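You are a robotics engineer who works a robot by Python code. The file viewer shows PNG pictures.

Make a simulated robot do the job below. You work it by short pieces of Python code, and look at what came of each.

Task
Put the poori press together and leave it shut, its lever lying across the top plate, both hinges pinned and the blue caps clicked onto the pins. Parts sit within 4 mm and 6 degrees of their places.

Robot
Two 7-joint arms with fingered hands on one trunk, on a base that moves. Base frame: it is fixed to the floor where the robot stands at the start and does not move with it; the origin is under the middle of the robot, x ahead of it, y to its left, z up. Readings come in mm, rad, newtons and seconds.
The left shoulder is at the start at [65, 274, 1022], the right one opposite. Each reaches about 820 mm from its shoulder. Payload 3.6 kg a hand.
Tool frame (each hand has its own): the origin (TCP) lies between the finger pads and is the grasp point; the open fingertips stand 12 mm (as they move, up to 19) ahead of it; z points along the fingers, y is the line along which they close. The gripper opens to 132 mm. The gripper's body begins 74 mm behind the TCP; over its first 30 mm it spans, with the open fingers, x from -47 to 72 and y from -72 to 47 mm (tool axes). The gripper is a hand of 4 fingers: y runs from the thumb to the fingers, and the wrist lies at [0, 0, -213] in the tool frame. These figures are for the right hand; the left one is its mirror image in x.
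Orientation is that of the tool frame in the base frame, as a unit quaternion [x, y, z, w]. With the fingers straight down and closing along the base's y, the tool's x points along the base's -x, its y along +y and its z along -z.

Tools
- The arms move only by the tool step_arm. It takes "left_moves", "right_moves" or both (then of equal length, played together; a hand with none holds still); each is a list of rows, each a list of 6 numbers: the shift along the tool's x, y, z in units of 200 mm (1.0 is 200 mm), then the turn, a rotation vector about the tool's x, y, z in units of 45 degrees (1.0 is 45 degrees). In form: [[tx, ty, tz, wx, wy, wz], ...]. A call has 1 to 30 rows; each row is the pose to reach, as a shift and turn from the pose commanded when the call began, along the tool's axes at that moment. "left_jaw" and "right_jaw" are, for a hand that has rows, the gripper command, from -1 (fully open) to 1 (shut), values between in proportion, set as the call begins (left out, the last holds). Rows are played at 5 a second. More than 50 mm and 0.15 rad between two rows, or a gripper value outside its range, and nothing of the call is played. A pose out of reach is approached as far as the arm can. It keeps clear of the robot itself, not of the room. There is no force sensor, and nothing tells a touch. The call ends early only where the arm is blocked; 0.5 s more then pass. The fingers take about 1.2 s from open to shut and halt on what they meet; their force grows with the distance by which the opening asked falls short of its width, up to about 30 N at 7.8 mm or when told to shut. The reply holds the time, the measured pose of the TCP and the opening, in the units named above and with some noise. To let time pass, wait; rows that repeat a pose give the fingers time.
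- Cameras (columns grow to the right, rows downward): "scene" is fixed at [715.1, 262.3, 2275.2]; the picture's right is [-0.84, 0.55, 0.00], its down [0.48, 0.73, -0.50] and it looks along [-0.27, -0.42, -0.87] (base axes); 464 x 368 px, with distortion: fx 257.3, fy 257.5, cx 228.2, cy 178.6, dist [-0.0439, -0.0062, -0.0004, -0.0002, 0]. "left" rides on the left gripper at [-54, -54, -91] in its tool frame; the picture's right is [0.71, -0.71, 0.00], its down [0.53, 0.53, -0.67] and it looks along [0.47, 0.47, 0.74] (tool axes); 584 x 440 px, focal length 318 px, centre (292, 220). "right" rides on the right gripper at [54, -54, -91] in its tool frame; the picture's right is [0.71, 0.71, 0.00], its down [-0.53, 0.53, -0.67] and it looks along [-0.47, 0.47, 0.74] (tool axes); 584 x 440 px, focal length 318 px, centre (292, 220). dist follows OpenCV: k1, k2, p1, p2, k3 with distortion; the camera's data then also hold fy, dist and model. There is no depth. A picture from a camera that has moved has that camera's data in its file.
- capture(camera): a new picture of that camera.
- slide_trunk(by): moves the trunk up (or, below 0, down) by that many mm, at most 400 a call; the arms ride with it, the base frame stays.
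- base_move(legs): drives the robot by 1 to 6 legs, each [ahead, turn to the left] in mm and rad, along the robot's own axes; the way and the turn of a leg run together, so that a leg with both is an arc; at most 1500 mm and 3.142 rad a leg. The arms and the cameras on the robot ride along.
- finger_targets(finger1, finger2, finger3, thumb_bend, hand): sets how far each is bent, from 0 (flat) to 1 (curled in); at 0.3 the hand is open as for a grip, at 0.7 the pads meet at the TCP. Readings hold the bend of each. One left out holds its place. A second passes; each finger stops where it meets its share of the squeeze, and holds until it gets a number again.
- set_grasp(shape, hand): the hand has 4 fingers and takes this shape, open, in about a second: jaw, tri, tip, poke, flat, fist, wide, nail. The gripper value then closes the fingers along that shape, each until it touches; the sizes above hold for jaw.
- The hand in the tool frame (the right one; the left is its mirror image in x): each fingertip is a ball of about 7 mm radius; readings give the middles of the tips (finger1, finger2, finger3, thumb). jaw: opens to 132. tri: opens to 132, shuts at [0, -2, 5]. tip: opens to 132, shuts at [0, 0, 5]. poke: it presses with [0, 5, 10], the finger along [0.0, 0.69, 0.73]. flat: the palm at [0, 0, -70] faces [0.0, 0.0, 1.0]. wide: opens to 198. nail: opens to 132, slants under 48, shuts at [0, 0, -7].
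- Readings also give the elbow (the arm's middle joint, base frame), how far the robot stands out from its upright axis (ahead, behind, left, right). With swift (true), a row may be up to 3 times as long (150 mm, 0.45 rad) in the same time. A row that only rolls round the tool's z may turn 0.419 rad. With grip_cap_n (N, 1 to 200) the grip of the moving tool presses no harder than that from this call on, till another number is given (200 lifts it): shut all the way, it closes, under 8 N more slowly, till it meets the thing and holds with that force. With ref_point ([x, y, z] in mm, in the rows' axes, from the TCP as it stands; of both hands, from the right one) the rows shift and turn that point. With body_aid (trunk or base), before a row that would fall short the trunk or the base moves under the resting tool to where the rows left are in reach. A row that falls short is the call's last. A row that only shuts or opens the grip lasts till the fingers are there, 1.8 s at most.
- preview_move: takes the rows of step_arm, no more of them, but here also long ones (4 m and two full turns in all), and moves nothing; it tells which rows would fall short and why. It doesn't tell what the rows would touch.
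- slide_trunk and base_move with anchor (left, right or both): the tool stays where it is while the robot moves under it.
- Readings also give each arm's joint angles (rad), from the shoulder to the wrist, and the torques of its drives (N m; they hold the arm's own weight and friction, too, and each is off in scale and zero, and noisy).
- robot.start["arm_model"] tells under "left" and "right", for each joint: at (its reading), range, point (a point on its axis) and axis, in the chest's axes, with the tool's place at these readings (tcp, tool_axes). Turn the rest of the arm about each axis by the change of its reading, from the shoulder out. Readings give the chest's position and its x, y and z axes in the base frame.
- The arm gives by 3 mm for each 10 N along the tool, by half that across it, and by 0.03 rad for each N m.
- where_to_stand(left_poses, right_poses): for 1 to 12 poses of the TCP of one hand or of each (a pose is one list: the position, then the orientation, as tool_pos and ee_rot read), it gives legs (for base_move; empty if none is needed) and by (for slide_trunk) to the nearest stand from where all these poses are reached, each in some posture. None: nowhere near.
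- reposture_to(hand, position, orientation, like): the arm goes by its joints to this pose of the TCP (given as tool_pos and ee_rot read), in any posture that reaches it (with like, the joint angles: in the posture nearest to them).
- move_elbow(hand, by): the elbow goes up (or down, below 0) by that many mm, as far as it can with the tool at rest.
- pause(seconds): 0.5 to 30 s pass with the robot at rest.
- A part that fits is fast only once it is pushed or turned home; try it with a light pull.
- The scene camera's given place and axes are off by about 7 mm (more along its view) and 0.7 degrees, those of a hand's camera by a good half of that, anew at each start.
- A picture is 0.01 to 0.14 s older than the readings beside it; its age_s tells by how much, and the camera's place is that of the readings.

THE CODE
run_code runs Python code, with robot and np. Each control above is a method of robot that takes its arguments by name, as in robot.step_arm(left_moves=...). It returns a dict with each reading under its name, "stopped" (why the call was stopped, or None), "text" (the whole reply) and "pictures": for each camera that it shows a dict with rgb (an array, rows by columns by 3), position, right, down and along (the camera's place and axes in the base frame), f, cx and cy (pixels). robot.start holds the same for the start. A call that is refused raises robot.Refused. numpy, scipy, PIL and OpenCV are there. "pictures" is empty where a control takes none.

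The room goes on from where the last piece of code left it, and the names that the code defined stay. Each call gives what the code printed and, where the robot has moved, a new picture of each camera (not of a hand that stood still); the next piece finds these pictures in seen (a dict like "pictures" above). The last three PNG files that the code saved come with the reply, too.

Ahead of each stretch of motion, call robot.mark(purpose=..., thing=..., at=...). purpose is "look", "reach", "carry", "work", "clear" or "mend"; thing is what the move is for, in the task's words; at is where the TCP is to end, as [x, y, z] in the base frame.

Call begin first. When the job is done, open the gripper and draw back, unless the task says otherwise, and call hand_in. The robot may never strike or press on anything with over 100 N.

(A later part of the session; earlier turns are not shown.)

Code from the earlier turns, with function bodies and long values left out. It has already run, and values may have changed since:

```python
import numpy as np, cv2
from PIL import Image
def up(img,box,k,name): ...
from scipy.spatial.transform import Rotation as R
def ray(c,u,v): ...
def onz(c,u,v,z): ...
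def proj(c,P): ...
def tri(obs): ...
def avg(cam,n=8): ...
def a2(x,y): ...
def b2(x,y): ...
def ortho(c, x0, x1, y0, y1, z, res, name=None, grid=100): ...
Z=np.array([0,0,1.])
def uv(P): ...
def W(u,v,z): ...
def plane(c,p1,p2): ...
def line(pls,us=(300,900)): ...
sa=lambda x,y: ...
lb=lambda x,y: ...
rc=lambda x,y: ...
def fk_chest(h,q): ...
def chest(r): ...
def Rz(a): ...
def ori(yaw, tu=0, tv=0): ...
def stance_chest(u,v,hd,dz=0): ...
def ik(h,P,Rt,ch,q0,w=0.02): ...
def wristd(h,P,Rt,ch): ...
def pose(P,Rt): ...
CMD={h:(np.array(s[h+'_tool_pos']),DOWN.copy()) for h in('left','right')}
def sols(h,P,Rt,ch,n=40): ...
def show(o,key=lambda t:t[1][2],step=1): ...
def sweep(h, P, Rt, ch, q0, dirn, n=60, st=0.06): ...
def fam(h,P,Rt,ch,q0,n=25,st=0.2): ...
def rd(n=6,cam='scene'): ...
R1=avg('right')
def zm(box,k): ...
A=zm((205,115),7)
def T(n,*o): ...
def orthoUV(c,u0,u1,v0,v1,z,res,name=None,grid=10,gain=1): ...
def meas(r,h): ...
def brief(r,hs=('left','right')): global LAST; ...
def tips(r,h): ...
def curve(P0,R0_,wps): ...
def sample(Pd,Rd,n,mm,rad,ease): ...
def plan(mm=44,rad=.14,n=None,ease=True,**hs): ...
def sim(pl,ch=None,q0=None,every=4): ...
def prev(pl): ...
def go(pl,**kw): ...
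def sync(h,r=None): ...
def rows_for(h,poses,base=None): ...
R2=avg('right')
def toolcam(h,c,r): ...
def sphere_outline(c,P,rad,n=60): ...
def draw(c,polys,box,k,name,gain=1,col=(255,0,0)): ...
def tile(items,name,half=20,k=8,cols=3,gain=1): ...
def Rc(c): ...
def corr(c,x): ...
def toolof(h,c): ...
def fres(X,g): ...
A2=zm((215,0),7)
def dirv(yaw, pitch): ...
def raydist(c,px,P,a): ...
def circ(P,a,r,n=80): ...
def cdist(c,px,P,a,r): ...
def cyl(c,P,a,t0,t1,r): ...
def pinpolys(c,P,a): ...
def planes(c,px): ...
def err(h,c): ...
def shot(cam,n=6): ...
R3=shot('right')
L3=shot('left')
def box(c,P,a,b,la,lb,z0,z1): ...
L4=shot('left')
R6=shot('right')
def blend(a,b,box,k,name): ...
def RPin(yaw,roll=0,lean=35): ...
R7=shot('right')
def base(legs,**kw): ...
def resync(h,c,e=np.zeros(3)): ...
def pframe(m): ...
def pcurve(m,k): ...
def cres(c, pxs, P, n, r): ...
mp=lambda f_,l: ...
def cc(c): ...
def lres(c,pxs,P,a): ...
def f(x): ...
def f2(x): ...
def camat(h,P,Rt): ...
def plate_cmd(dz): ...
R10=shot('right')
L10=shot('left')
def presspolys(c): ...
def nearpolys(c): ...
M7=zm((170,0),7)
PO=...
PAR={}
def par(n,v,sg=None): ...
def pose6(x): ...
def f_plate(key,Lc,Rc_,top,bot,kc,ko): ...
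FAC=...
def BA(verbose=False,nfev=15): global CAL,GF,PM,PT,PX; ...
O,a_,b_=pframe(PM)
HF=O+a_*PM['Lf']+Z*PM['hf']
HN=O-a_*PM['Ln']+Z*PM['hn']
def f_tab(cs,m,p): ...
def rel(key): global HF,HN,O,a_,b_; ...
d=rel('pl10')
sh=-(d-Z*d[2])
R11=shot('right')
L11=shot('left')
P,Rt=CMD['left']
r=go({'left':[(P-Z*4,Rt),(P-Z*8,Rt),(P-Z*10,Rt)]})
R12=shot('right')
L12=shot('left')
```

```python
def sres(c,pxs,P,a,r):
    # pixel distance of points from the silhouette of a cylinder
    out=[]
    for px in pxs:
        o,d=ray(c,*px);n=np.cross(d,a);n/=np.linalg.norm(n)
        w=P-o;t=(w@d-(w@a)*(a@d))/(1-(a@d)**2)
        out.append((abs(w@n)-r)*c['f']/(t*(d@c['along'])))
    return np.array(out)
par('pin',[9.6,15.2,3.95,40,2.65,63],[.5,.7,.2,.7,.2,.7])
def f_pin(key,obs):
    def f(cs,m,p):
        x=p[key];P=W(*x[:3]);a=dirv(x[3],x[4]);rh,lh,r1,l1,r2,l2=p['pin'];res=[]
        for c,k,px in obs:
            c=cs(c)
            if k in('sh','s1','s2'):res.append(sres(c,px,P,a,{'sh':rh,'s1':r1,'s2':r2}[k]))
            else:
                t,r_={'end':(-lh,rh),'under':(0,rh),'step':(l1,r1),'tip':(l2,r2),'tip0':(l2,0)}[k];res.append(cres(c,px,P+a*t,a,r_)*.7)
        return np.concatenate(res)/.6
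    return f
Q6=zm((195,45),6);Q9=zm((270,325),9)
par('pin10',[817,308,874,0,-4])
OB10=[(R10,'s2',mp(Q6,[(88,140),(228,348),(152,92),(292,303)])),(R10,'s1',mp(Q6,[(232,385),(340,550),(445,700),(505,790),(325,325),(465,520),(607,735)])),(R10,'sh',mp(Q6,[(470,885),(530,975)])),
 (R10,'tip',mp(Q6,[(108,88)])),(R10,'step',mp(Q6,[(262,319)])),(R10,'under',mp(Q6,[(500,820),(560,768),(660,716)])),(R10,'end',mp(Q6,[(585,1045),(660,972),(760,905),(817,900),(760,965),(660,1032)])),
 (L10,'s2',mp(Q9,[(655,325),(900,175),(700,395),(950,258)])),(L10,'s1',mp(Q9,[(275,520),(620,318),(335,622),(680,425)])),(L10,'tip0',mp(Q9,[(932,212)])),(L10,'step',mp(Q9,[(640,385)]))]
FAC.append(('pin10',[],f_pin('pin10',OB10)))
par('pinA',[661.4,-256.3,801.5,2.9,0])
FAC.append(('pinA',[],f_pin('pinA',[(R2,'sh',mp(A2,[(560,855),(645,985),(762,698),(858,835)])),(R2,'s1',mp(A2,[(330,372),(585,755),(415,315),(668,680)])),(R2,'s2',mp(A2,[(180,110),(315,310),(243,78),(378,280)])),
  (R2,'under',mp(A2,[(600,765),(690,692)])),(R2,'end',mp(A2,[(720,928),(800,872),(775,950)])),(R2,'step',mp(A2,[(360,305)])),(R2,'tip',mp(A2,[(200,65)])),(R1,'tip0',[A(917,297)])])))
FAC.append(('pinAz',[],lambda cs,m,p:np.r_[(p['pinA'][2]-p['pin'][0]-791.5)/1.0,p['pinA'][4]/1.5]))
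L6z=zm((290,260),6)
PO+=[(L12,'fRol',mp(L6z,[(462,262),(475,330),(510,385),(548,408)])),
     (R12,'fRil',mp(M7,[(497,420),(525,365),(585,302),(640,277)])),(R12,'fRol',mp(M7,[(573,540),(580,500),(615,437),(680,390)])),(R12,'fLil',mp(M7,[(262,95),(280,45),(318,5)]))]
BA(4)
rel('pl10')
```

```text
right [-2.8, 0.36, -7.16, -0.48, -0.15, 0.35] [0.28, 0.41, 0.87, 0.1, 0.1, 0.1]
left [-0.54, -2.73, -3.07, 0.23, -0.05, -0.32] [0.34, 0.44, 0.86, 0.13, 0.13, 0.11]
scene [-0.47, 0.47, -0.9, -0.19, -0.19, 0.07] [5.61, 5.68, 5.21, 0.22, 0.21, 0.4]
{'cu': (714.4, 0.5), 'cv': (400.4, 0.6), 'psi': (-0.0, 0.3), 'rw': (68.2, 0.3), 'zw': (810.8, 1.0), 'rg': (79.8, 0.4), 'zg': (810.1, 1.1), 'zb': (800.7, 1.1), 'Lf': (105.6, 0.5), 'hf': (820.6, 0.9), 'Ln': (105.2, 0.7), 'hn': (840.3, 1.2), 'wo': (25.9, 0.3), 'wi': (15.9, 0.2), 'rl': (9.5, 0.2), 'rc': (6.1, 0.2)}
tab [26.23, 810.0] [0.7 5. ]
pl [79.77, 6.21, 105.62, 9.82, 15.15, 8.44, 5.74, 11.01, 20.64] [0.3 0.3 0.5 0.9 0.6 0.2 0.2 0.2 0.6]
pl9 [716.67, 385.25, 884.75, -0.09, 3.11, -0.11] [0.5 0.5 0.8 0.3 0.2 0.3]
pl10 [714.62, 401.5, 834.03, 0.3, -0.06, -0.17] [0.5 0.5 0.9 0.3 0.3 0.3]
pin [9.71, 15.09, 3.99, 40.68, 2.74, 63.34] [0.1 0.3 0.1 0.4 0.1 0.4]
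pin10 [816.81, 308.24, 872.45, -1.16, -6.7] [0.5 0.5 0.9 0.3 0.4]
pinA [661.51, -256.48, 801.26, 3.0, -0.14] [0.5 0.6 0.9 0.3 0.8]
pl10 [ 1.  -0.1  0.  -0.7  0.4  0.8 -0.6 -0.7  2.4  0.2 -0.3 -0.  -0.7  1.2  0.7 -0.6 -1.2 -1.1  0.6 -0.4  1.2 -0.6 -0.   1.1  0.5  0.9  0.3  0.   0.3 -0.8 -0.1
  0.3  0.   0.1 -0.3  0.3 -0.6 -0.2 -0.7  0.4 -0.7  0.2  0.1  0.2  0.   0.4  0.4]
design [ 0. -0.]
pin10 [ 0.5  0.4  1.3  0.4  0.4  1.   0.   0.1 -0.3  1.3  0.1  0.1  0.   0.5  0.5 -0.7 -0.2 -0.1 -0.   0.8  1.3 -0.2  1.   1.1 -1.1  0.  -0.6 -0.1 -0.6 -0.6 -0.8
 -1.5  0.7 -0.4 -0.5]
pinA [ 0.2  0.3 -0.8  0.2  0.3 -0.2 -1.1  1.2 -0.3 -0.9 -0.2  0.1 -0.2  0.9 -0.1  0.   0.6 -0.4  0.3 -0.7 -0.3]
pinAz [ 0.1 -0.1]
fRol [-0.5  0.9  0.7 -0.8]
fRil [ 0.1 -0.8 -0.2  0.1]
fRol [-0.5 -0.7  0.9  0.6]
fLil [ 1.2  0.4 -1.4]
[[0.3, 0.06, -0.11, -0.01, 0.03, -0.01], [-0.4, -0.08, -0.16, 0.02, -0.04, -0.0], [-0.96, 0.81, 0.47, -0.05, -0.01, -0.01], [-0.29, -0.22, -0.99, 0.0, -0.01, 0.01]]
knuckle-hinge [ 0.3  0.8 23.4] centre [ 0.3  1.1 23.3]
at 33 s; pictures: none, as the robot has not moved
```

```python
def rot_to(a,b):
    n=np.cross(a,b);s_=np.linalg.norm(n);return R.from_rotvec(n/s_*np.arctan2(s_,a@b)).as_matrix() if s_>1e-9 else np.eye(3)
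x=PAR['pin10'][0];pinL=PAR['pin'][0][5];pP=W(*x[:3]);pa=dirv(x[3],x[4]-0.7)
CMDp=CMD['right'];Dr=rot_to(pa,b_)
def pin_cmd(H,depth,off=np.zeros(3)):
    # hand command that puts the pin's tip 'depth' mm inside the right lug's outer face
    Pn=H+b_*(-PM['wo']+depth-pinL)+off
    return Pn+Dr@(CMDp[0]-pP),Dr@CMDp[1]
robot.mark(purpose='carry',thing='first pin',at=list(pin_cmd(HF,pinL)[0]))
t1=pin_cmd(HF,-10,Z*22);t2=pin_cmd(HF,-7)
pl=plan(n=5,right=[t1,t2],left=[(CMD['left'][0]-Z*1.3,CMD['left'][1])]);sim(pl);r=prev(pl)
if r['text'].startswith('every row'):r=go(pl)
R13=shot('right');L13=shot('left');err('left',L13);err('right',R13)
draw(R13,[],(140,0,340,230),5,'a.png',1.5);draw(L13,[],(270,270,400,380),8,'b.png',1.2);
```

```text
right 3 [ 1.46  0.7  -1.14  1.31 -1.49  0.89 -0.27] el [ 723.4 -127.8  984.7] e 0.0 m 1.10
right 4 [ 1.46  0.69 -1.15  1.3  -1.49  0.88 -0.28] el [ 722.9 -126.4  981.2] e 0.0 m 1.09
left 3 [ 1.86  0.58 -1.64  1.11 -1.24  1.35  2.  ] el [ 434.8  487.8 1081.6] e 0.0 m 0.65
left 4 [ 1.86  0.58 -1.64  1.11 -1.24  1.35  2.  ] el [ 434.8  487.8 1081.6] e 0.0 m 0.65
preview: every row is in reach
left fingertips at the last pose, as now bent (base frame): [[726.0, 208.0, 825.0], [797.0, 171.0, 828.0], [874.0, 168.0, 833.0], [805.0, 201.0, 828.0]]
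right fingertips at the last pose, as now bent (base frame): [[883.0, 54.0, 823.0], [864.0, 40.0, 869.0], [857.0, 62.0, 823.0], [887.0, 113.0, 893.0]]
right uv [821.2 290.8 830.1] w 76.5 q [ 1.46  0.69 -1.15  1.3  -1.49  0.88 -0.28] elbow [ 719.6 -129.   981. ] tq [14.93, 4.71, 7.04, 0.01, -0.28, -0.46, -0.08]
left uv [718.3 400.9 832.2] w 20.8 q [ 1.87  0.59 -1.64  1.13 -1.24  1.36  2.01] elbow [ 431.3  492.8 1086. ] tq [18.25, 3.86, 6.15, -2.16, 0.0, -0.17, -0.37]
right err uv [1.4 0.1 1.6] rot [0.16, 0.2, 0.0]
left err uv [-1.4 -0.4  1.3] rot [0.03, 0.08, -0.07]
left cam-derived [717.8 401.3 831.4] err [-1.9 -0.1  0.5] rot [0.25, 0.16, -0.18]
right cam-derived [820.6 291.4 829.6] err [0.7 0.6 1.1] rot [0.19, 0.02, 0.02]
at 34 s; pictures: scene, right, a.png, b.png
```

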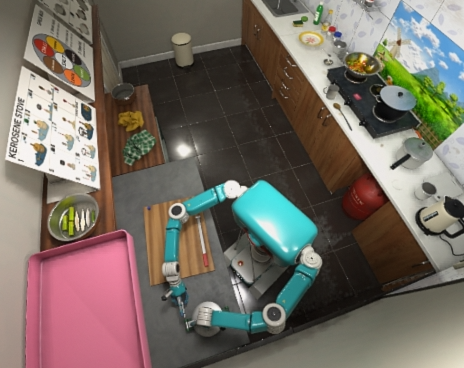

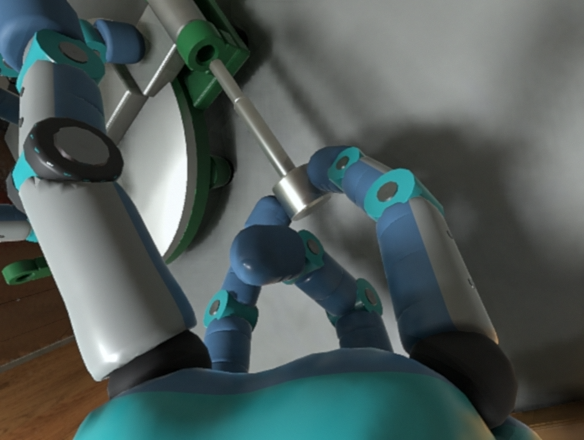

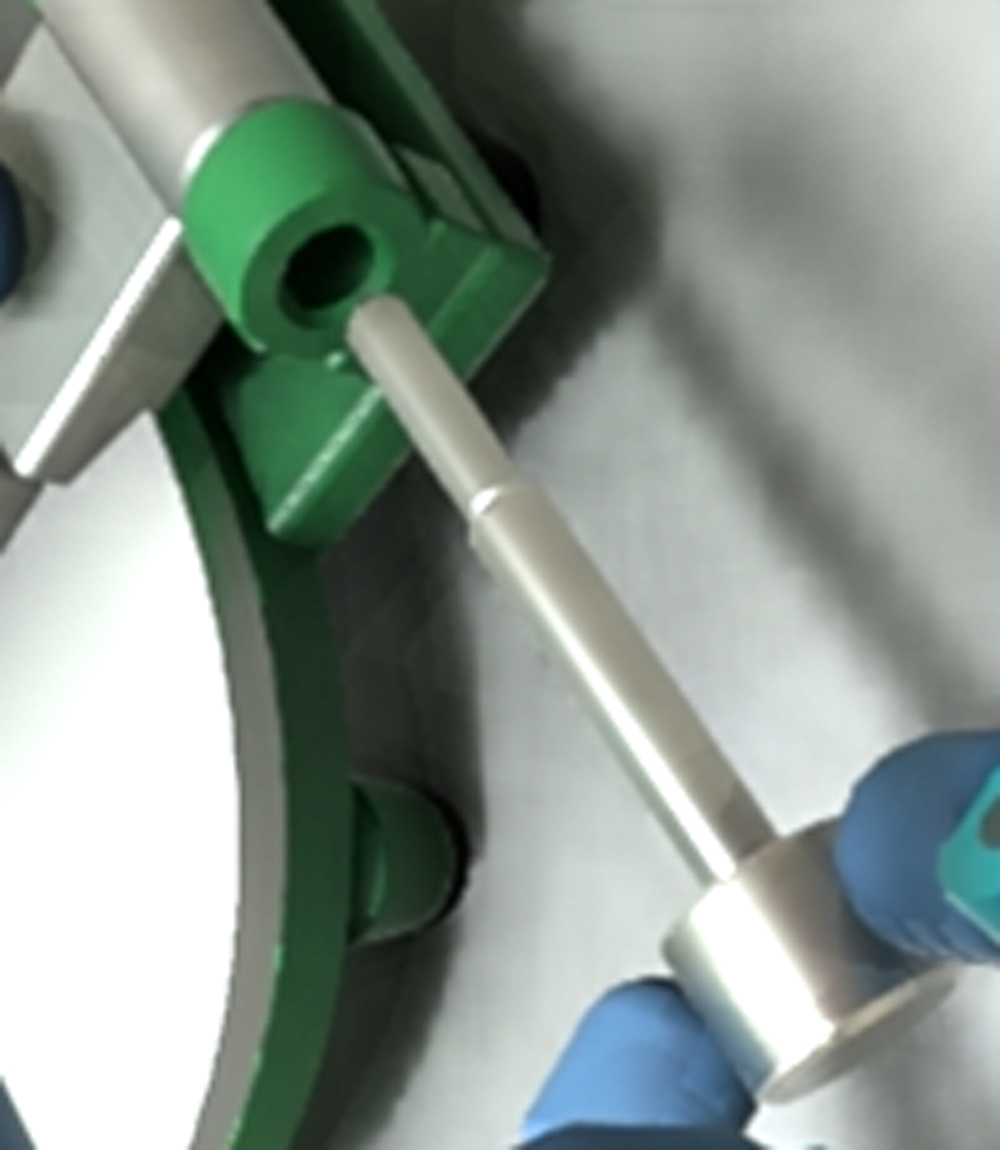

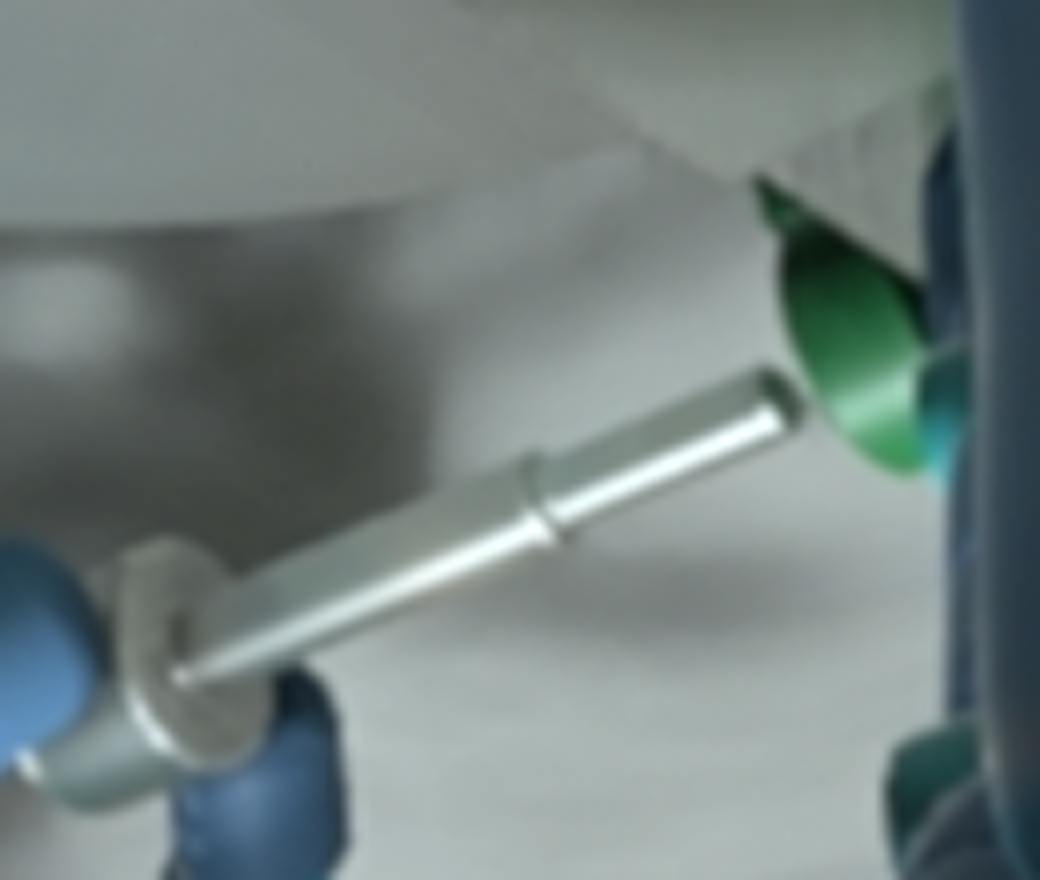

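```python
T5=zm((140,0),5);T8=zm((270,270),8)
par('pin13',[820,304,821,0,0])
FAC.append(('pin13',[R13,L13],f_pin('pin13',[(R13,'s2',mp(T5,[(348,340),(470,510),(405,305),(525,482)])),(R13,'s1',mp(T5,[(472,545),(590,720),(695,880),(545,497),(660,665),(778,838)])),(R13,'sh',mp(T5,[(665,948),(720,1030)])),
 (R13,'tip',mp(T5,[(370,300)])),(R13,'step',mp(T5,[(497,490)])),(R13,'under',mp(T5,[(690,905),(760,850),(830,820)])),(R13,'end',mp(T5,[(765,1095),(835,1025),(955,972),(900,1030),(830,1085)])),
 (L13,'s2',mp(T8,[(550,455),(755,368),(580,520),(790,432)])),(L13,'s1',mp(T8,[(240,575),(520,457),(290,660),(560,545)])),(L13,'tip0',mp(T8,[(777,398)])),(L13,'step',mp(T8,[(530,505)])),(L13,'under',mp(T8,[(120,620),(170,537),(235,578),(272,705),(225,770),(150,735)]))])))
PO+=[(R13,'fRoc',mp(T5,[(275,295),(295,248),(345,222),(390,245),(385,290),(310,332)])),(R13,'fRol',mp(T5,[(245,300),(270,240),(330,195),(385,185),(420,215),(265,350)])),(R13,'fRil',mp(T5,[(185,215),(200,165),(245,115),(295,98)])),
 (R13,'gbot',mp(T5,[(335,640),(350,800),(330,1030),(295,1140)])),(L13,'fRol',mp(T8,[(780,270),(795,345),(840,430),(900,473)]))]
BA(5);rel('pl10')
def pinrel(key,H):
    x=PAR[key][0];P=W(*x[:3]);a=dirv(x[3],x[4]);T_=P+a*PAR['pin'][0][5]-H
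    print('tip a,depth,z',np.round([T_@a_,T_@b_+PM['wo'],T_[2]],2).tolist(),'head a,z',np.round([(P-H)@a_,(P-H)[2]],2).tolist(),'yaw,pitch',np.round([np.degrees(np.arcsin(a@a_)),x[4]],2).tolist());return P,a
pP,pa=pinrel('pin13',HF)
draw(cc(R13),[proj(cc(R13),circ(*pcurve(PM,k))) for k in('nRol','nRoc','nRil')],(0,245,70,300),12,'a.png',1.8);
```

```text
right [-2.79, 0.37, -7.1, -0.5, -0.15, 0.35] [0.28, 0.4, 0.86, 0.1, 0.1, 0.1]
left [-0.55, -2.74, -3.06, 0.2, -0.04, -0.32] [0.34, 0.43, 0.85, 0.13, 0.13, 0.11]
scene [-0.47, 0.49, -0.86, -0.19, -0.19, 0.07] [5.61, 5.68, 5.2, 0.22, 0.21, 0.4]
{'cu': (714.2, 0.5), 'cv': (400.4, 0.6), 'psi': (0.0, 0.2), 'rw': (68.3, 0.3), 'zw': (811.0, 0.9), 'rg': (79.8, 0.4), 'zg': (810.3, 1.0), 'zb': (800.9, 0.9), 'Lf': (105.6, 0.5), 'hf': (821.0, 0.7), 'Ln': (105.1, 0.7), 'hn': (840.6, 1.1), 'wo': (26.0, 0.2), 'wi': (15.8, 0.2), 'rl': (9.4, 0.1), 'rc': (6.0, 0.1)}
tab [26.31, 810.0] [0.7 5. ]
pl [79.71, 6.2, 105.6, 9.93, 15.18, 8.43, 5.73, 11.0, 20.59] [0.3 0.3 0.5 0.8 0.6 0.2 0.2 0.2 0.6]
pl9 [716.62, 385.23, 884.92, -0.1, 3.12, -0.12] [0.5 0.5 0.8 0.3 0.2 0.3]
pl10 [714.55, 401.49, 834.15, 0.29, -0.07, -0.16] [0.5 0.5 0.9 0.3 0.3 0.3]
pin [9.66, 15.21, 3.95, 40.71, 2.77, 63.23] [0.1 0.2 0.1 0.3 0.1 0.4]
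pin10 [816.68, 308.34, 872.59, -1.14, -6.73] [0.5 0.5 0.9 0.3 0.4]
pinA [661.49, -256.43, 801.25, 2.99, -0.19] [0.5 0.6 0.9 0.3 0.7]
pin13 [820.52, 304.4, 820.17, 0.18, 1.13] [0.5 0.5 0.8 0.3 0.3]
design [-0. -0.]
pin10 [ 0.4  0.3  1.1  0.3  0.6  1.2  0.1  0.2 -0.1  1.5  0.5  0.2  0.   0.6  0.4 -0.9 -0.3 -0.2  0.1  1.   1.6 -0.2  0.9  0.9 -1.2 -0.1 -0.7 -0.2 -0.5 -0.5 -0.7
 -1.3  0.6 -0.3 -0.3]
pinA [ 0.3  0.4 -0.7  0.3  0.4 -0.  -0.9  1.4 -0.4 -1.  -0.3  0.1 -0.4  0.8  0.   0.1  0.5 -0.6  0.3 -0.7 -0.4]
pinAz [ 0.1 -0.1]
pin13 [ 0.7 -1.4  1.1  0.9  0.2  0.1  0.8 -0.9 -0.9 -1.  -0.7 -0.9  0.7  0.9  0.2  0.3 -0.3 -0.4  1.1 -0.1  0.8  1.9  0.3 -0.3 -0.5 -0.3  0.5 -0.7 -0.2 -0.6  1.3
 -0.6  0.5 -0.4  0.5  0.6  0.8  0.9  1.3]
fRoc [ 0.5  0.3 -0.3 -1.  -0.4  0.3]
fRol [-1.  -1.5 -0.8  1.1  0.   0.5]
fRil [ 0.4 -0.2  0.7  1. ]
gbot [-0.2 -0.8  0.3  0.9]
fRol [-0.6 -0.2  0.3 -0.1]
[[0.67, 0.16, 0.58, -0.03, 0.04, 0.04], [0.3, 0.14, -0.14, -0.02, 0.03, -0.01], [-1.0, 0.78, 0.45, -0.05, -0.01, -0.01], [-0.34, -0.22, -1.04, 0.0, -0.02, 0.01]]
knuckle-hinge [ 0.3  0.8 23.2] centre [ 0.3  1.1 23.1]
tip a,depth,z [0.89, -6.75, 0.41] head a,z [0.68, -0.83] yaw,pitch [0.19, 1.13]
at 34 s; pictures: a.png
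```

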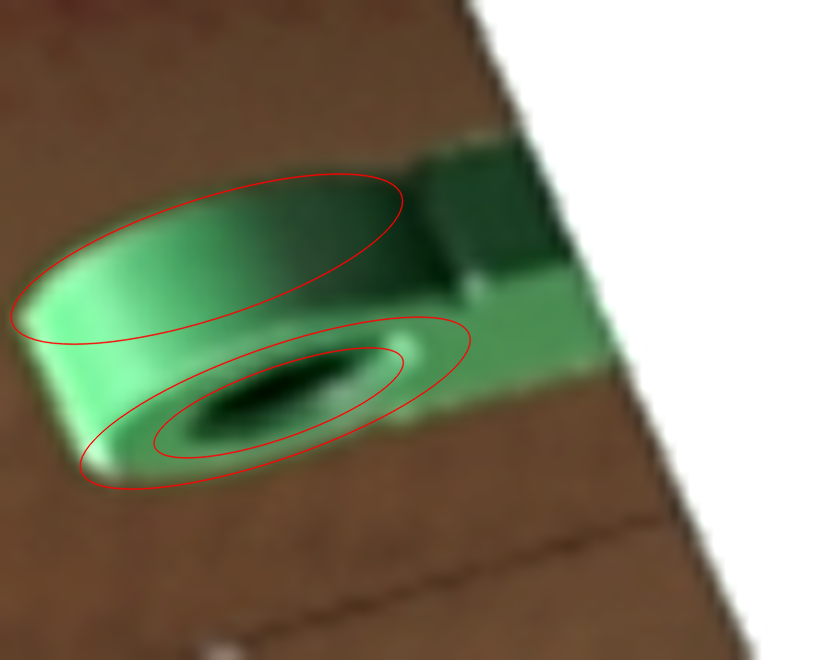

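```python
P,Rt=CMD['right'];P=P-a_*0.8+Z*0.5
robot.mark(purpose='work',thing='first pin',at=list(P+b_*70))
r=go({'right':[(P+b_*d,Rt) for d in(3,8,14,20,26,31,35,38)]});tips(r,'right')
R14=shot('right');L14=shot('left');err('left',L14);err('right',R14)
draw(R14,[],(140,0,340,230),5,'a.png',1.5);draw(L14,[],(270,270,400,380),8,'b.png',1.2);
```

```text
right uv [819.4 328.4 830.2] w 76.6 q [ 1.5   0.56 -1.15  1.15 -1.49  0.89 -0.3 ] elbow [713.2 -89.2 979.6] tq [15.84, 4.95, 6.29, 0.29, -0.23, -0.41, -0.07]
right err uv [ 0.4 -0.4  1.2] rot [0.16, 0.2, 0.0]
right [0.64, 1.0, 0.64, 0.31] [[13.2, -0.3, 7.9], [-0.4, -17.5, -39.2], [-14.3, -0.4, 8.1], [-0.6, -90.3, -5.2]]
left cam-derived [717.7 401.2 831.3] err [-1.9 -0.1  0.4] rot [0.24, 0.15, -0.19]
right cam-derived [819.5 329.5 830.7] err [0.4 0.8 1.8] rot [0.13, 0.09, -0.01]
at 36 s; pictures: scene, right, a.png, b.png
```

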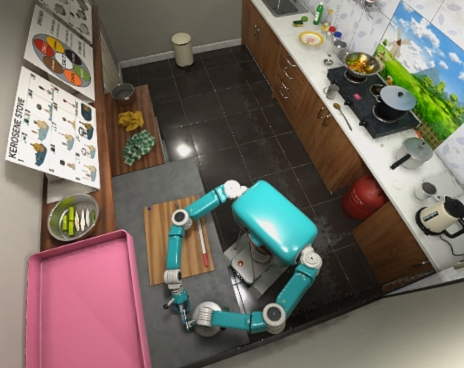

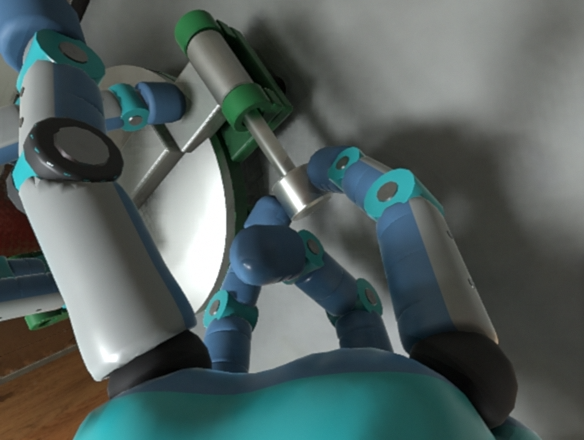

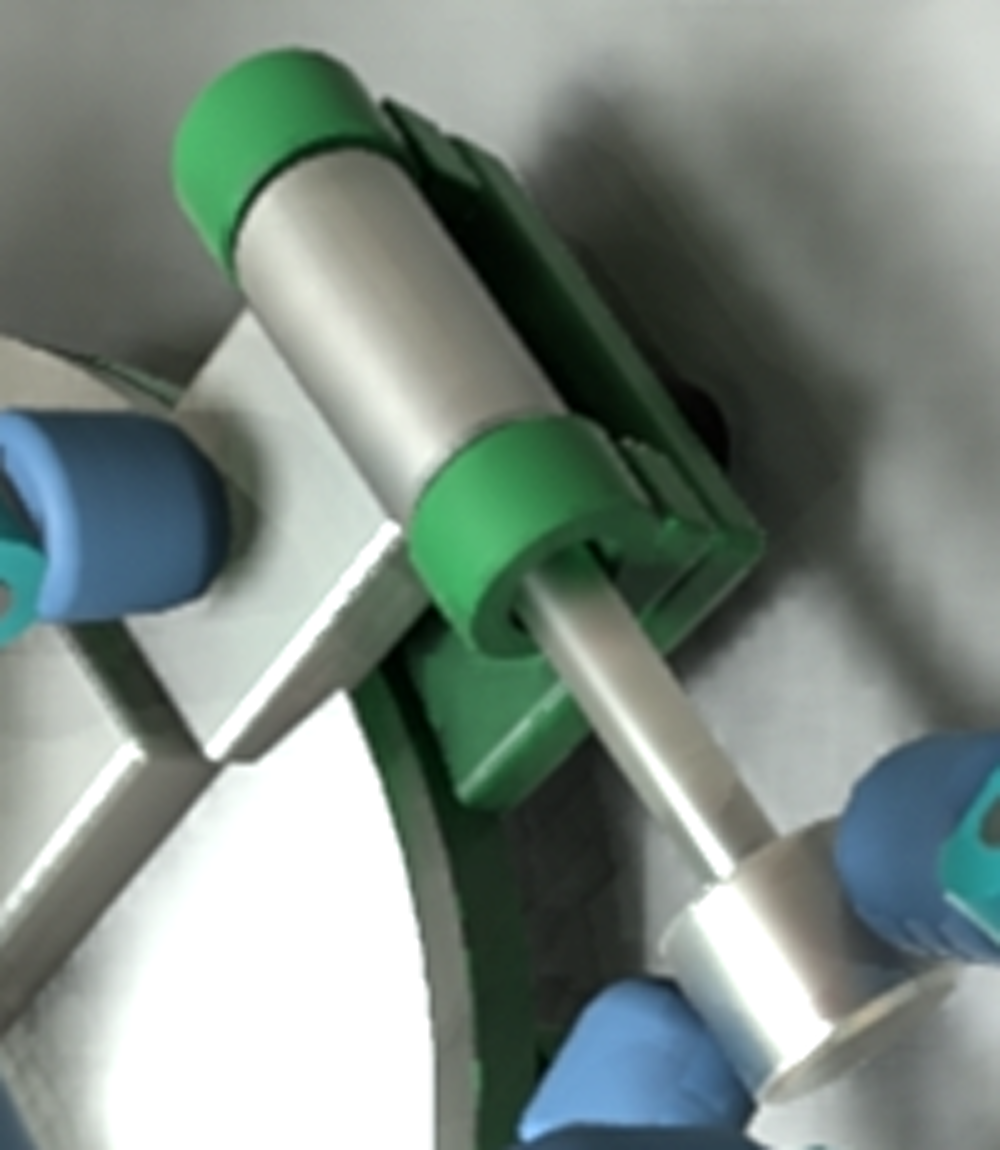

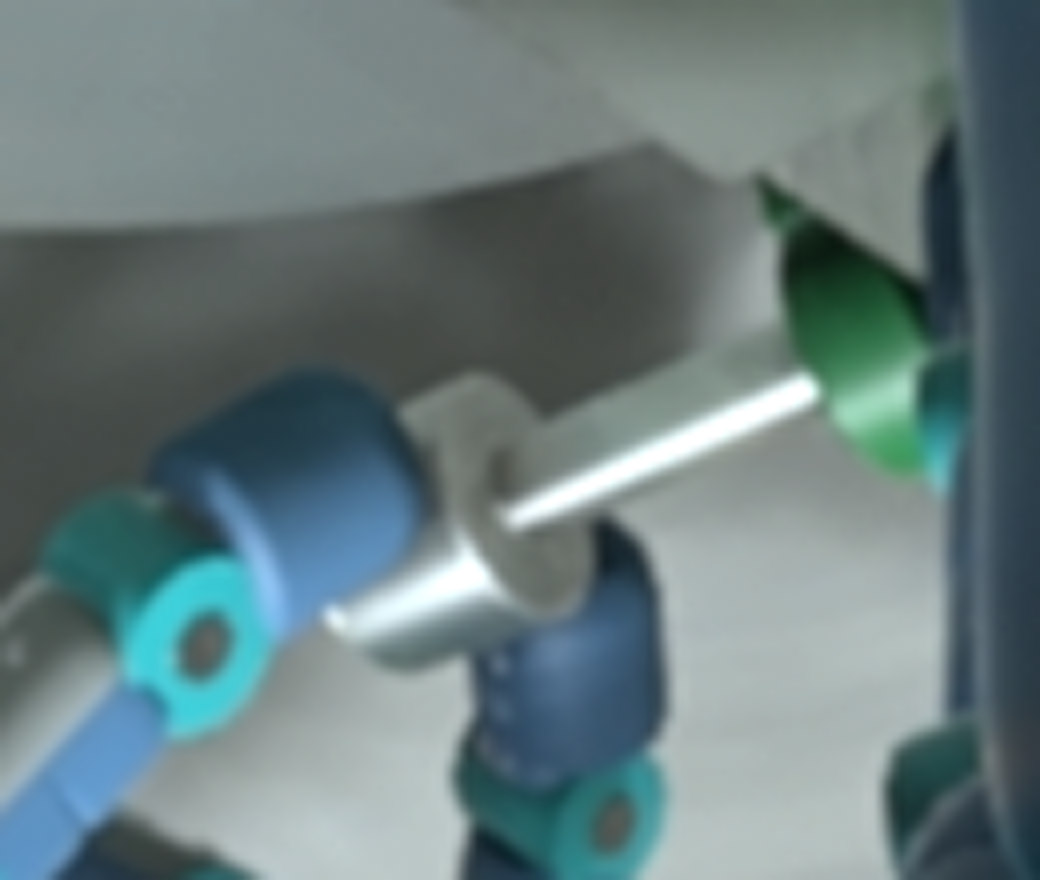

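```python
P,Rt=CMD['right']
r=go({'right':[(P+b_*d-Z*0.3,Rt) for d in(5,10,15,20,24,28,31,33)]});tips(r,'right')
R15=shot('right');L15=shot('left');err('left',L15);err('right',R15)
draw(R15,[],(170,10,370,230),5,'a.png',1.5);draw(L15,[],(270,270,400,380),8,'b.png',1.2);blend(L14,L15,(0,0,520,400),2,'c.png')
```

```text
right uv [819.4 360.2 828.8] w 76.6 q [ 1.54  0.45 -1.15  0.98 -1.47  0.89 -0.36] elbow [704.5 -53.2 982.5] tq [15.93, 4.52, 5.62, 0.83, -0.04, -0.31, -0.06]
right err uv [ 0.3 -1.5  0.1] rot [0.16, 0.2, 0.0]
right [0.64, 1.0, 0.65, 0.31] [[13.2, -0.3, 7.9], [-0.4, -17.5, -39.2], [-13.3, 0.3, 6.9], [-0.6, -90.3, -5.2]]
left cam-derived [717.7 401.2 831.3] err [-1.9 -0.1  0.4] rot [0.23, 0.14, -0.19]
right cam-derived [817.9 361.3 828.9] err [-1.1 -0.4  0.2] rot [0.33, 0.02, -0.09]
at 38 s; pictures: scene, right, a.png, b.png, c.png
```

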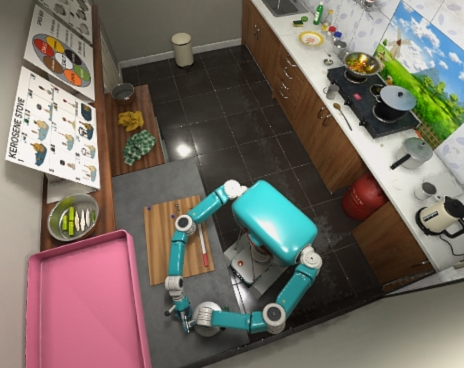

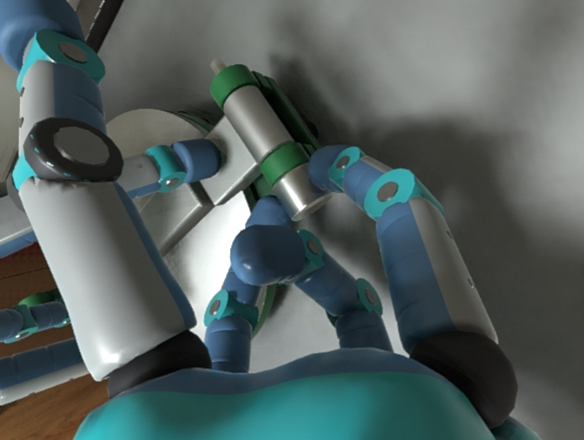

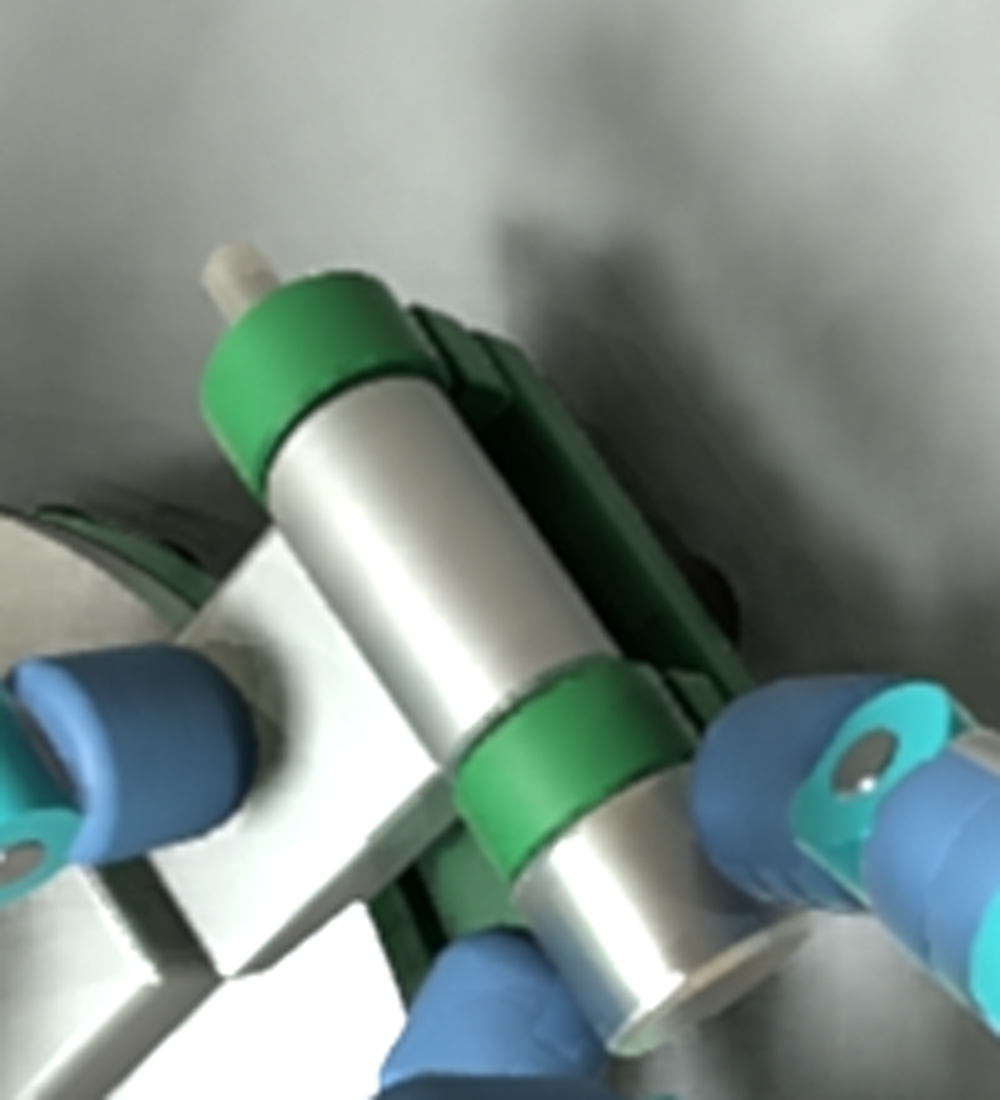

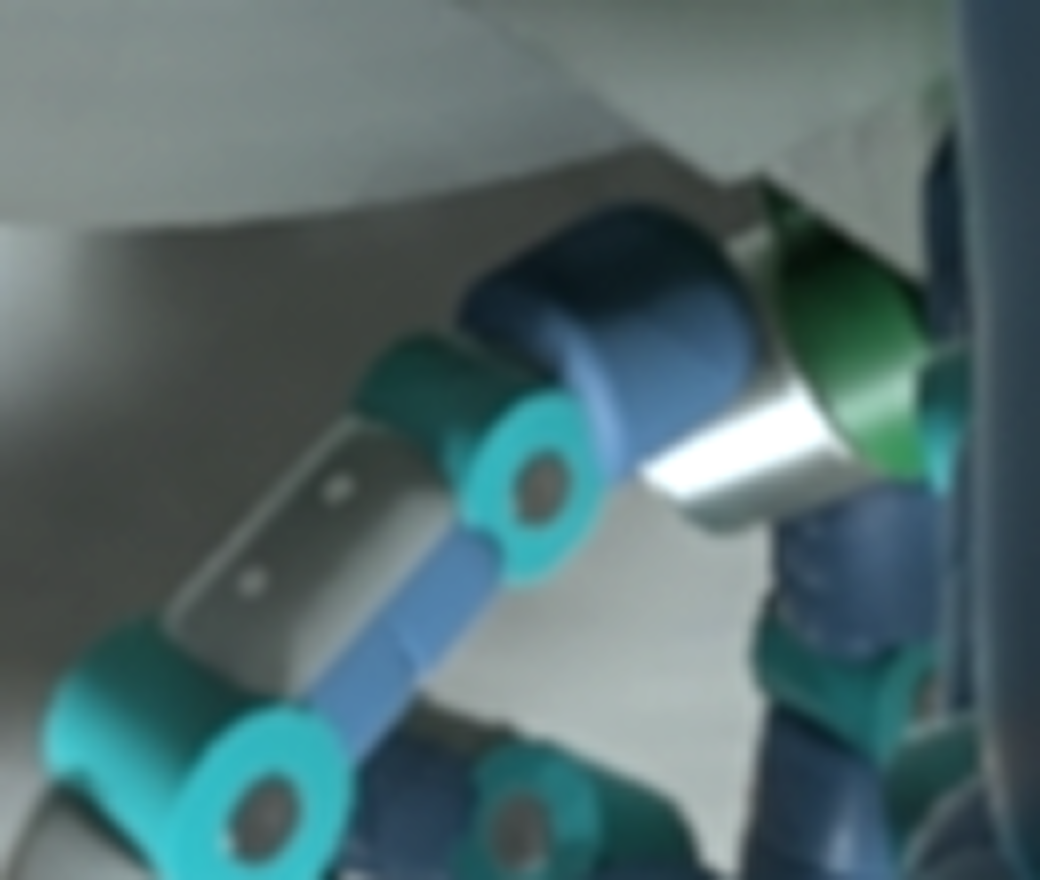

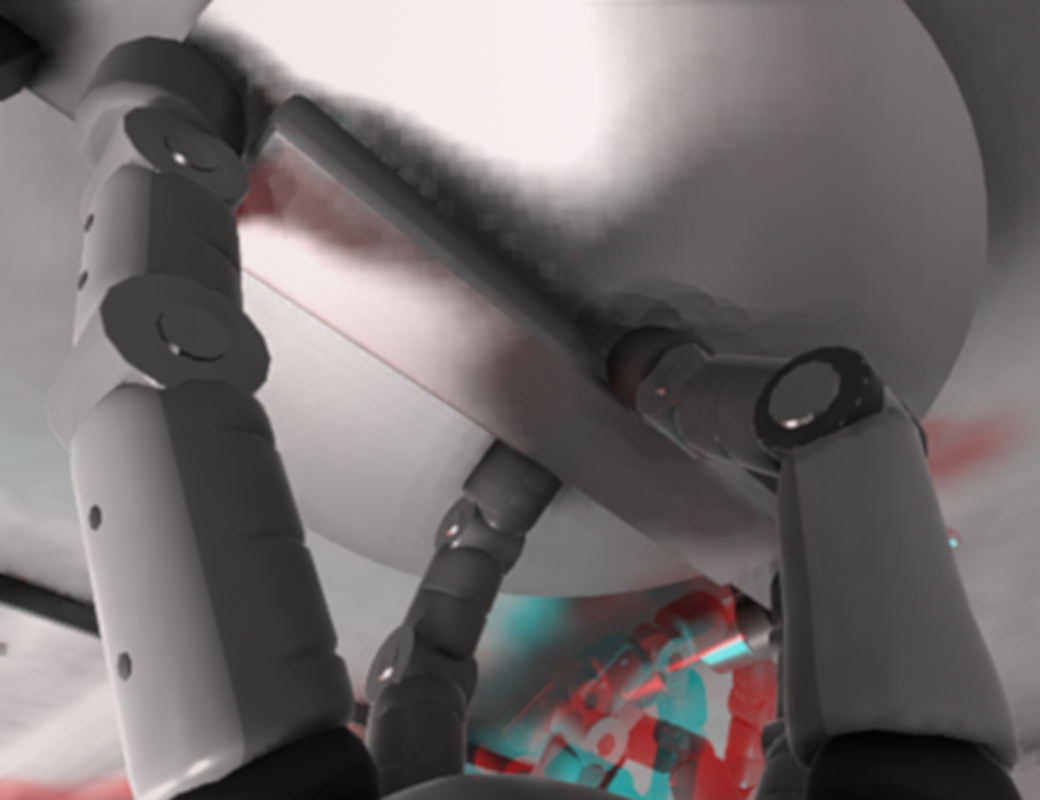

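```python
P,Rt=CMD['right'];PH=P.copy()
r=go({'right':[(P+b_*d,Rt) for d in(1.2,1.8,0,-2,-3.5)]});tips(r,'right')
R16=shot('right');L16=shot('left');err('left',L16);err('right',R16)
blend(R15,R16,(170,10,370,230),5,'a.png');blend(L15,L16,(270,270,400,380),8,'b.png')
```

```text
right uv [820.3 359.7 828.7] w 76.6 q [ 1.54  0.45 -1.15  0.98 -1.47  0.89 -0.36] elbow [703.8 -54.7 981.5] tq [14.34, 5.07, 4.57, 0.64, -0.13, 0.09, -0.13]
right err uv [1.3 1.5 0. ] rot [0.18, -0.02, -0.08]
right [0.64, 1.0, 0.65, 0.31] [[13.2, -0.3, 7.9], [-0.4, -17.5, -39.2], [-13.3, 0.3, 6.9], [-0.6, -90.3, -5.2]]
left cam-derived [717.6 401.  831.3] err [-2.1 -0.3  0.4] rot [0.24, 0.14, -0.2]
right cam-derived [819.3 360.1 828.9] err [0.3 1.9 0.2] rot [0.2, -0.04, -0.01]
at 39 s; pictures: scene, a.png, b.png
```

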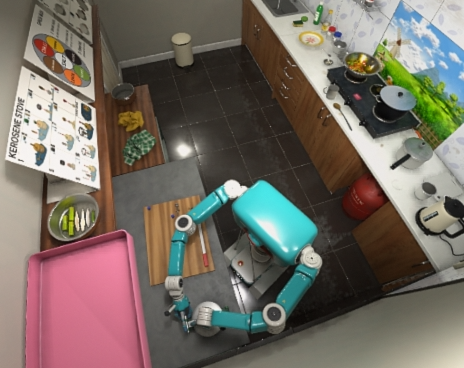

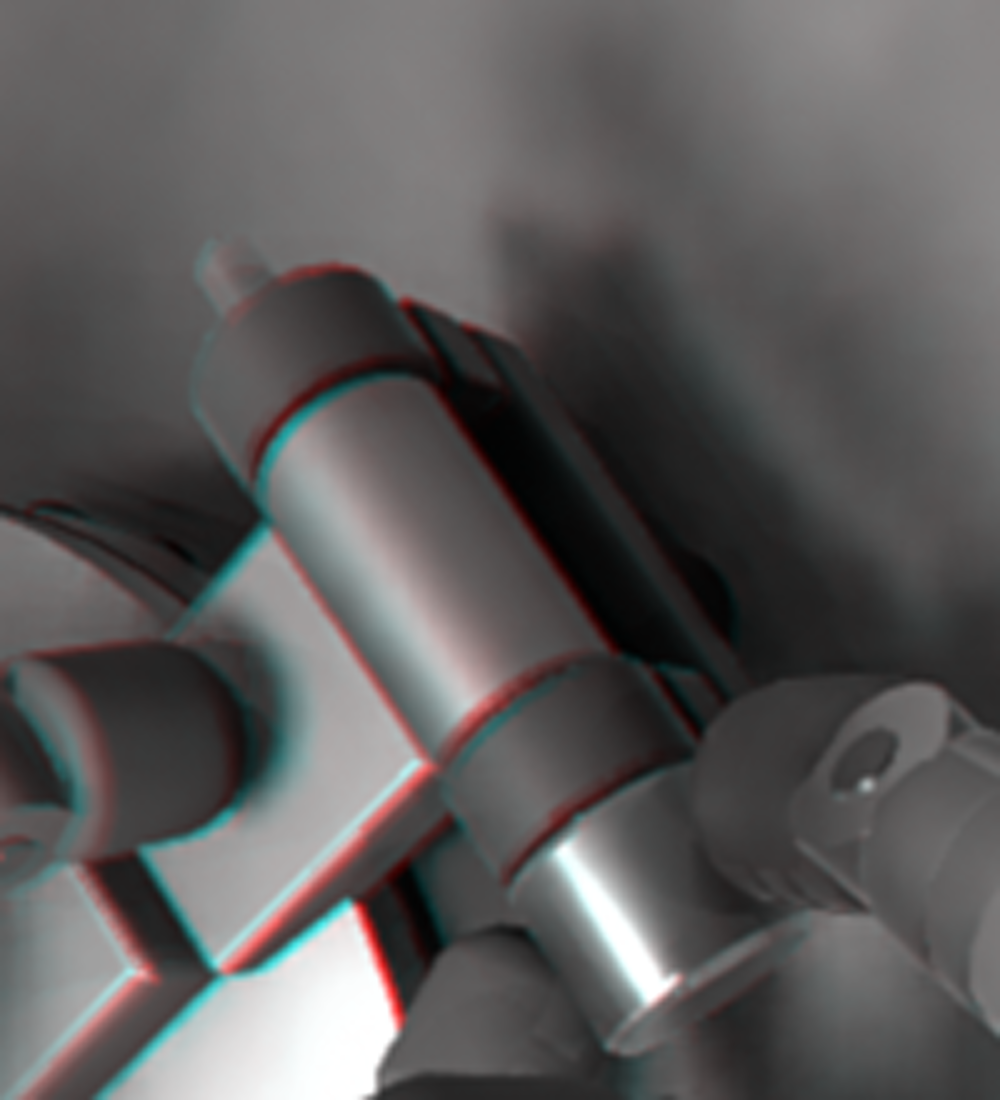

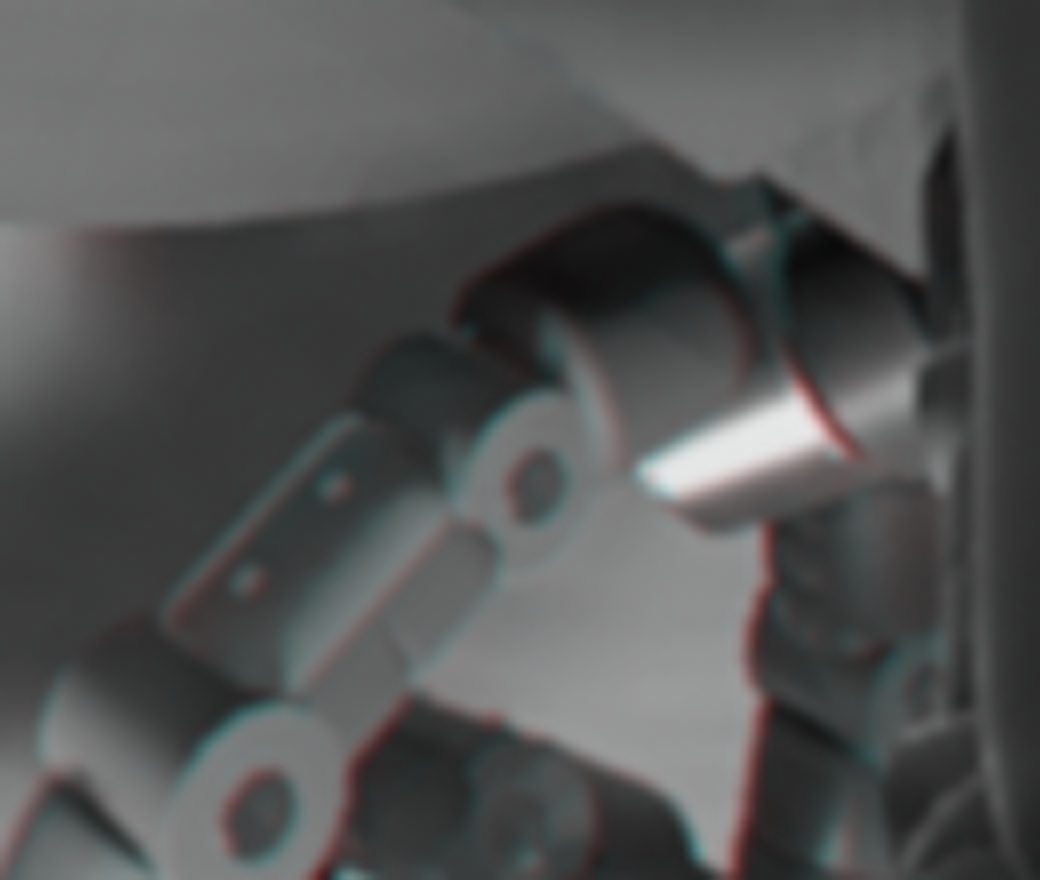

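```python
r=go({'right':[(PH-b_*5.5,Rt)]});tips(r,'right')
R17=shot('right');L17=shot('left');err('left',L17);err('right',R17)
i1=draw(L15,[],(330,280,400,350),8,None,1.2);i2=draw(L17,[],(330,280,400,350),8,None,1.2)
i3=draw(R15,[],(255,125,325,195),8,None,1.2);i4=draw(R17,[],(255,125,325,195),8,None,1.2)
Image.fromarray(np.vstack([np.hstack([i1,i2]),np.hstack([i3,i4])])).save('a.png')
```

```text
right uv [820.1 355.9 828.7] w 76.6 q [ 1.53  0.46 -1.15  1.   -1.47  0.89 -0.36] elbow [705.1 -54.6 983.8] tq [14.85, 4.94, 5.24, 0.69, -0.17, -0.15, -0.09]
right err uv [ 1.  -0.3  0. ] rot [0.3, -0.04, 0.03]
right [0.64, 1.0, 0.65, 0.31] [[13.2, -0.3, 7.9], [-0.4, -17.5, -39.2], [-13.3, 0.3, 6.9], [-0.6, -90.3, -5.2]]
left cam-derived [717.6 401.  831.3] err [-2.1 -0.3  0.4] rot [0.23, 0.14, -0.19]
right cam-derived [818.3 355.8 829.4] err [-0.7 -0.5  0.7] rot [0.19, 0.03, 0.0]
at 40 s; pictures: scene, a.png
```

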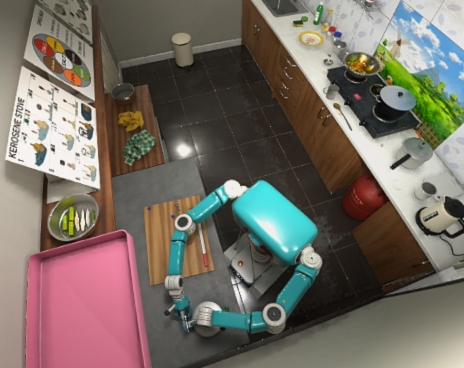

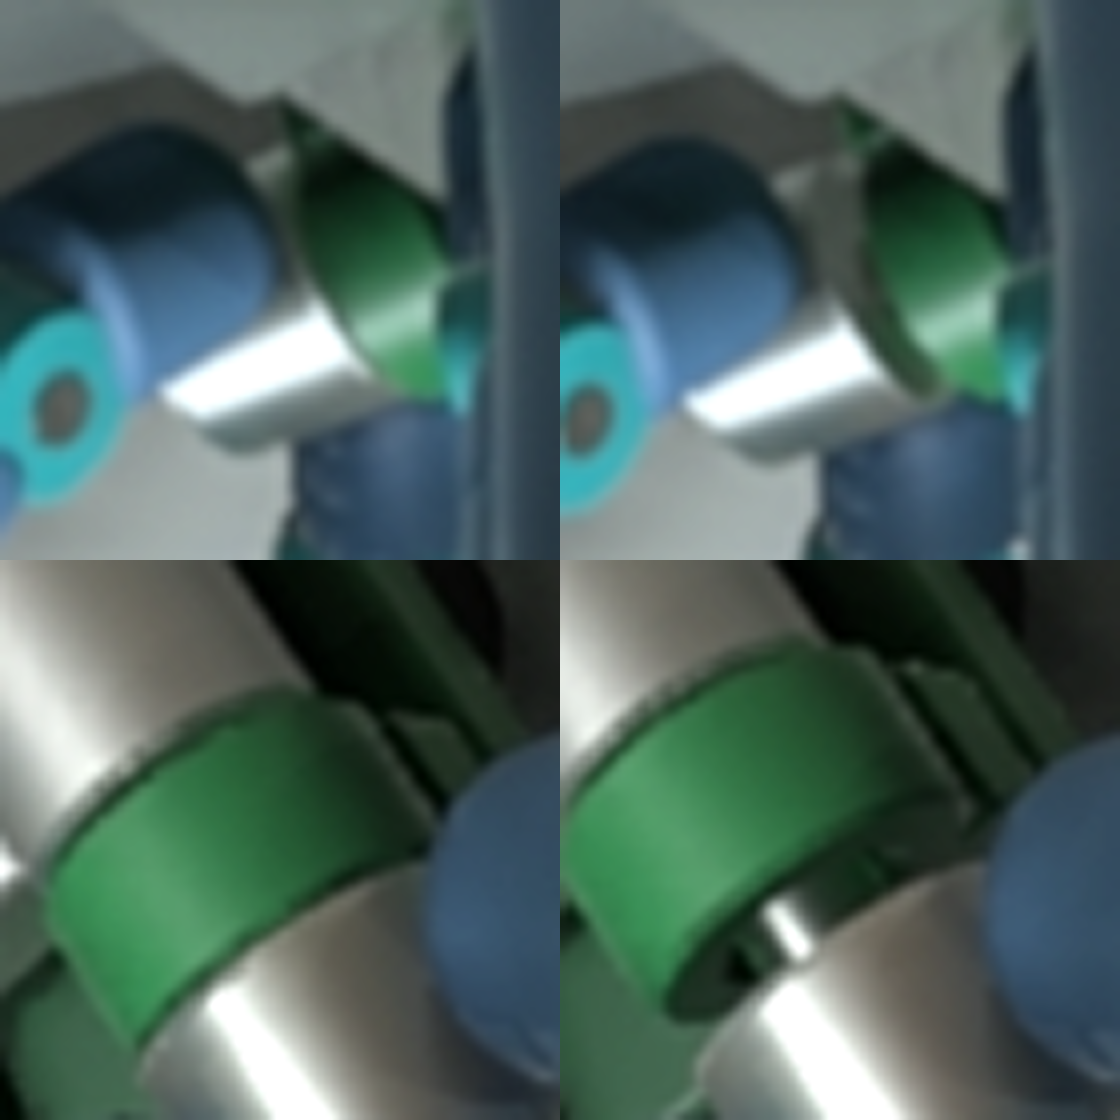

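```python
r=go({'right':[(PH+b_*d,Rt) for d in(-2.5,0,1.5)]})
robot.mark(purpose='clear',thing='first pin',at=list(PH-b_*50+Z*50))
r=robot.finger_targets(finger1=0.57,finger3=0.57,hand='right');tips(r,'right');brief(r,['right'])
R18=shot('right');L18=shot('left')
draw(R7,[],(245,10,400,85),7,'a.png')
i1=draw(R7,[],(110,160,240,235),7,None);i2=draw(R7,[],(0,125,130,200),7,None);Image.fromarray(np.vstack([i1,i2])).save('b.png')
i1=draw(L4,[],(515,325,584,395),7,None,1.5);i2=draw(L3,[],(505,295,574,365),7,None,1.5);i3=draw(R6,[],(115,25,184,95),7,None);i4=draw(R3,[],(100,5,169,75),7,None)
Image.fromarray(np.vstack([np.hstack([i1,i2]),np.hstack([i3,i4])])).save('c.png')
```

```text
right uv [819.9 360.7 830.2] w 76.6 q [ 1.54  0.44 -1.15  0.97 -1.47  0.9  -0.37] elbow [701.2 -47.2 983.1] tq [17.13, 3.39, 5.88, 0.57, 0.09, -0.82, -0.2]
right err uv [ 0.8 -2.6  1.5] rot [-0.09, 0.1, -0.14]
right [0.56, 1.0, 0.56, 0.31] [[29.5, 0.0, 6.1], [-0.4, -17.5, -39.2], [-29.2, -0.5, 6.0], [-0.6, -90.3, -5.2]]
right uv [819.2 363.  829.4] w 80.2 q [ 1.54  0.44 -1.15  0.96 -1.47  0.89 -0.37] elbow [702.6 -47.9 982.8] tq [15.46, 5.43, 5.64, 0.48, -0.15, -0.24, -0.13]
at 42 s; pictures: scene, right, a.png, b.png, c.png
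```

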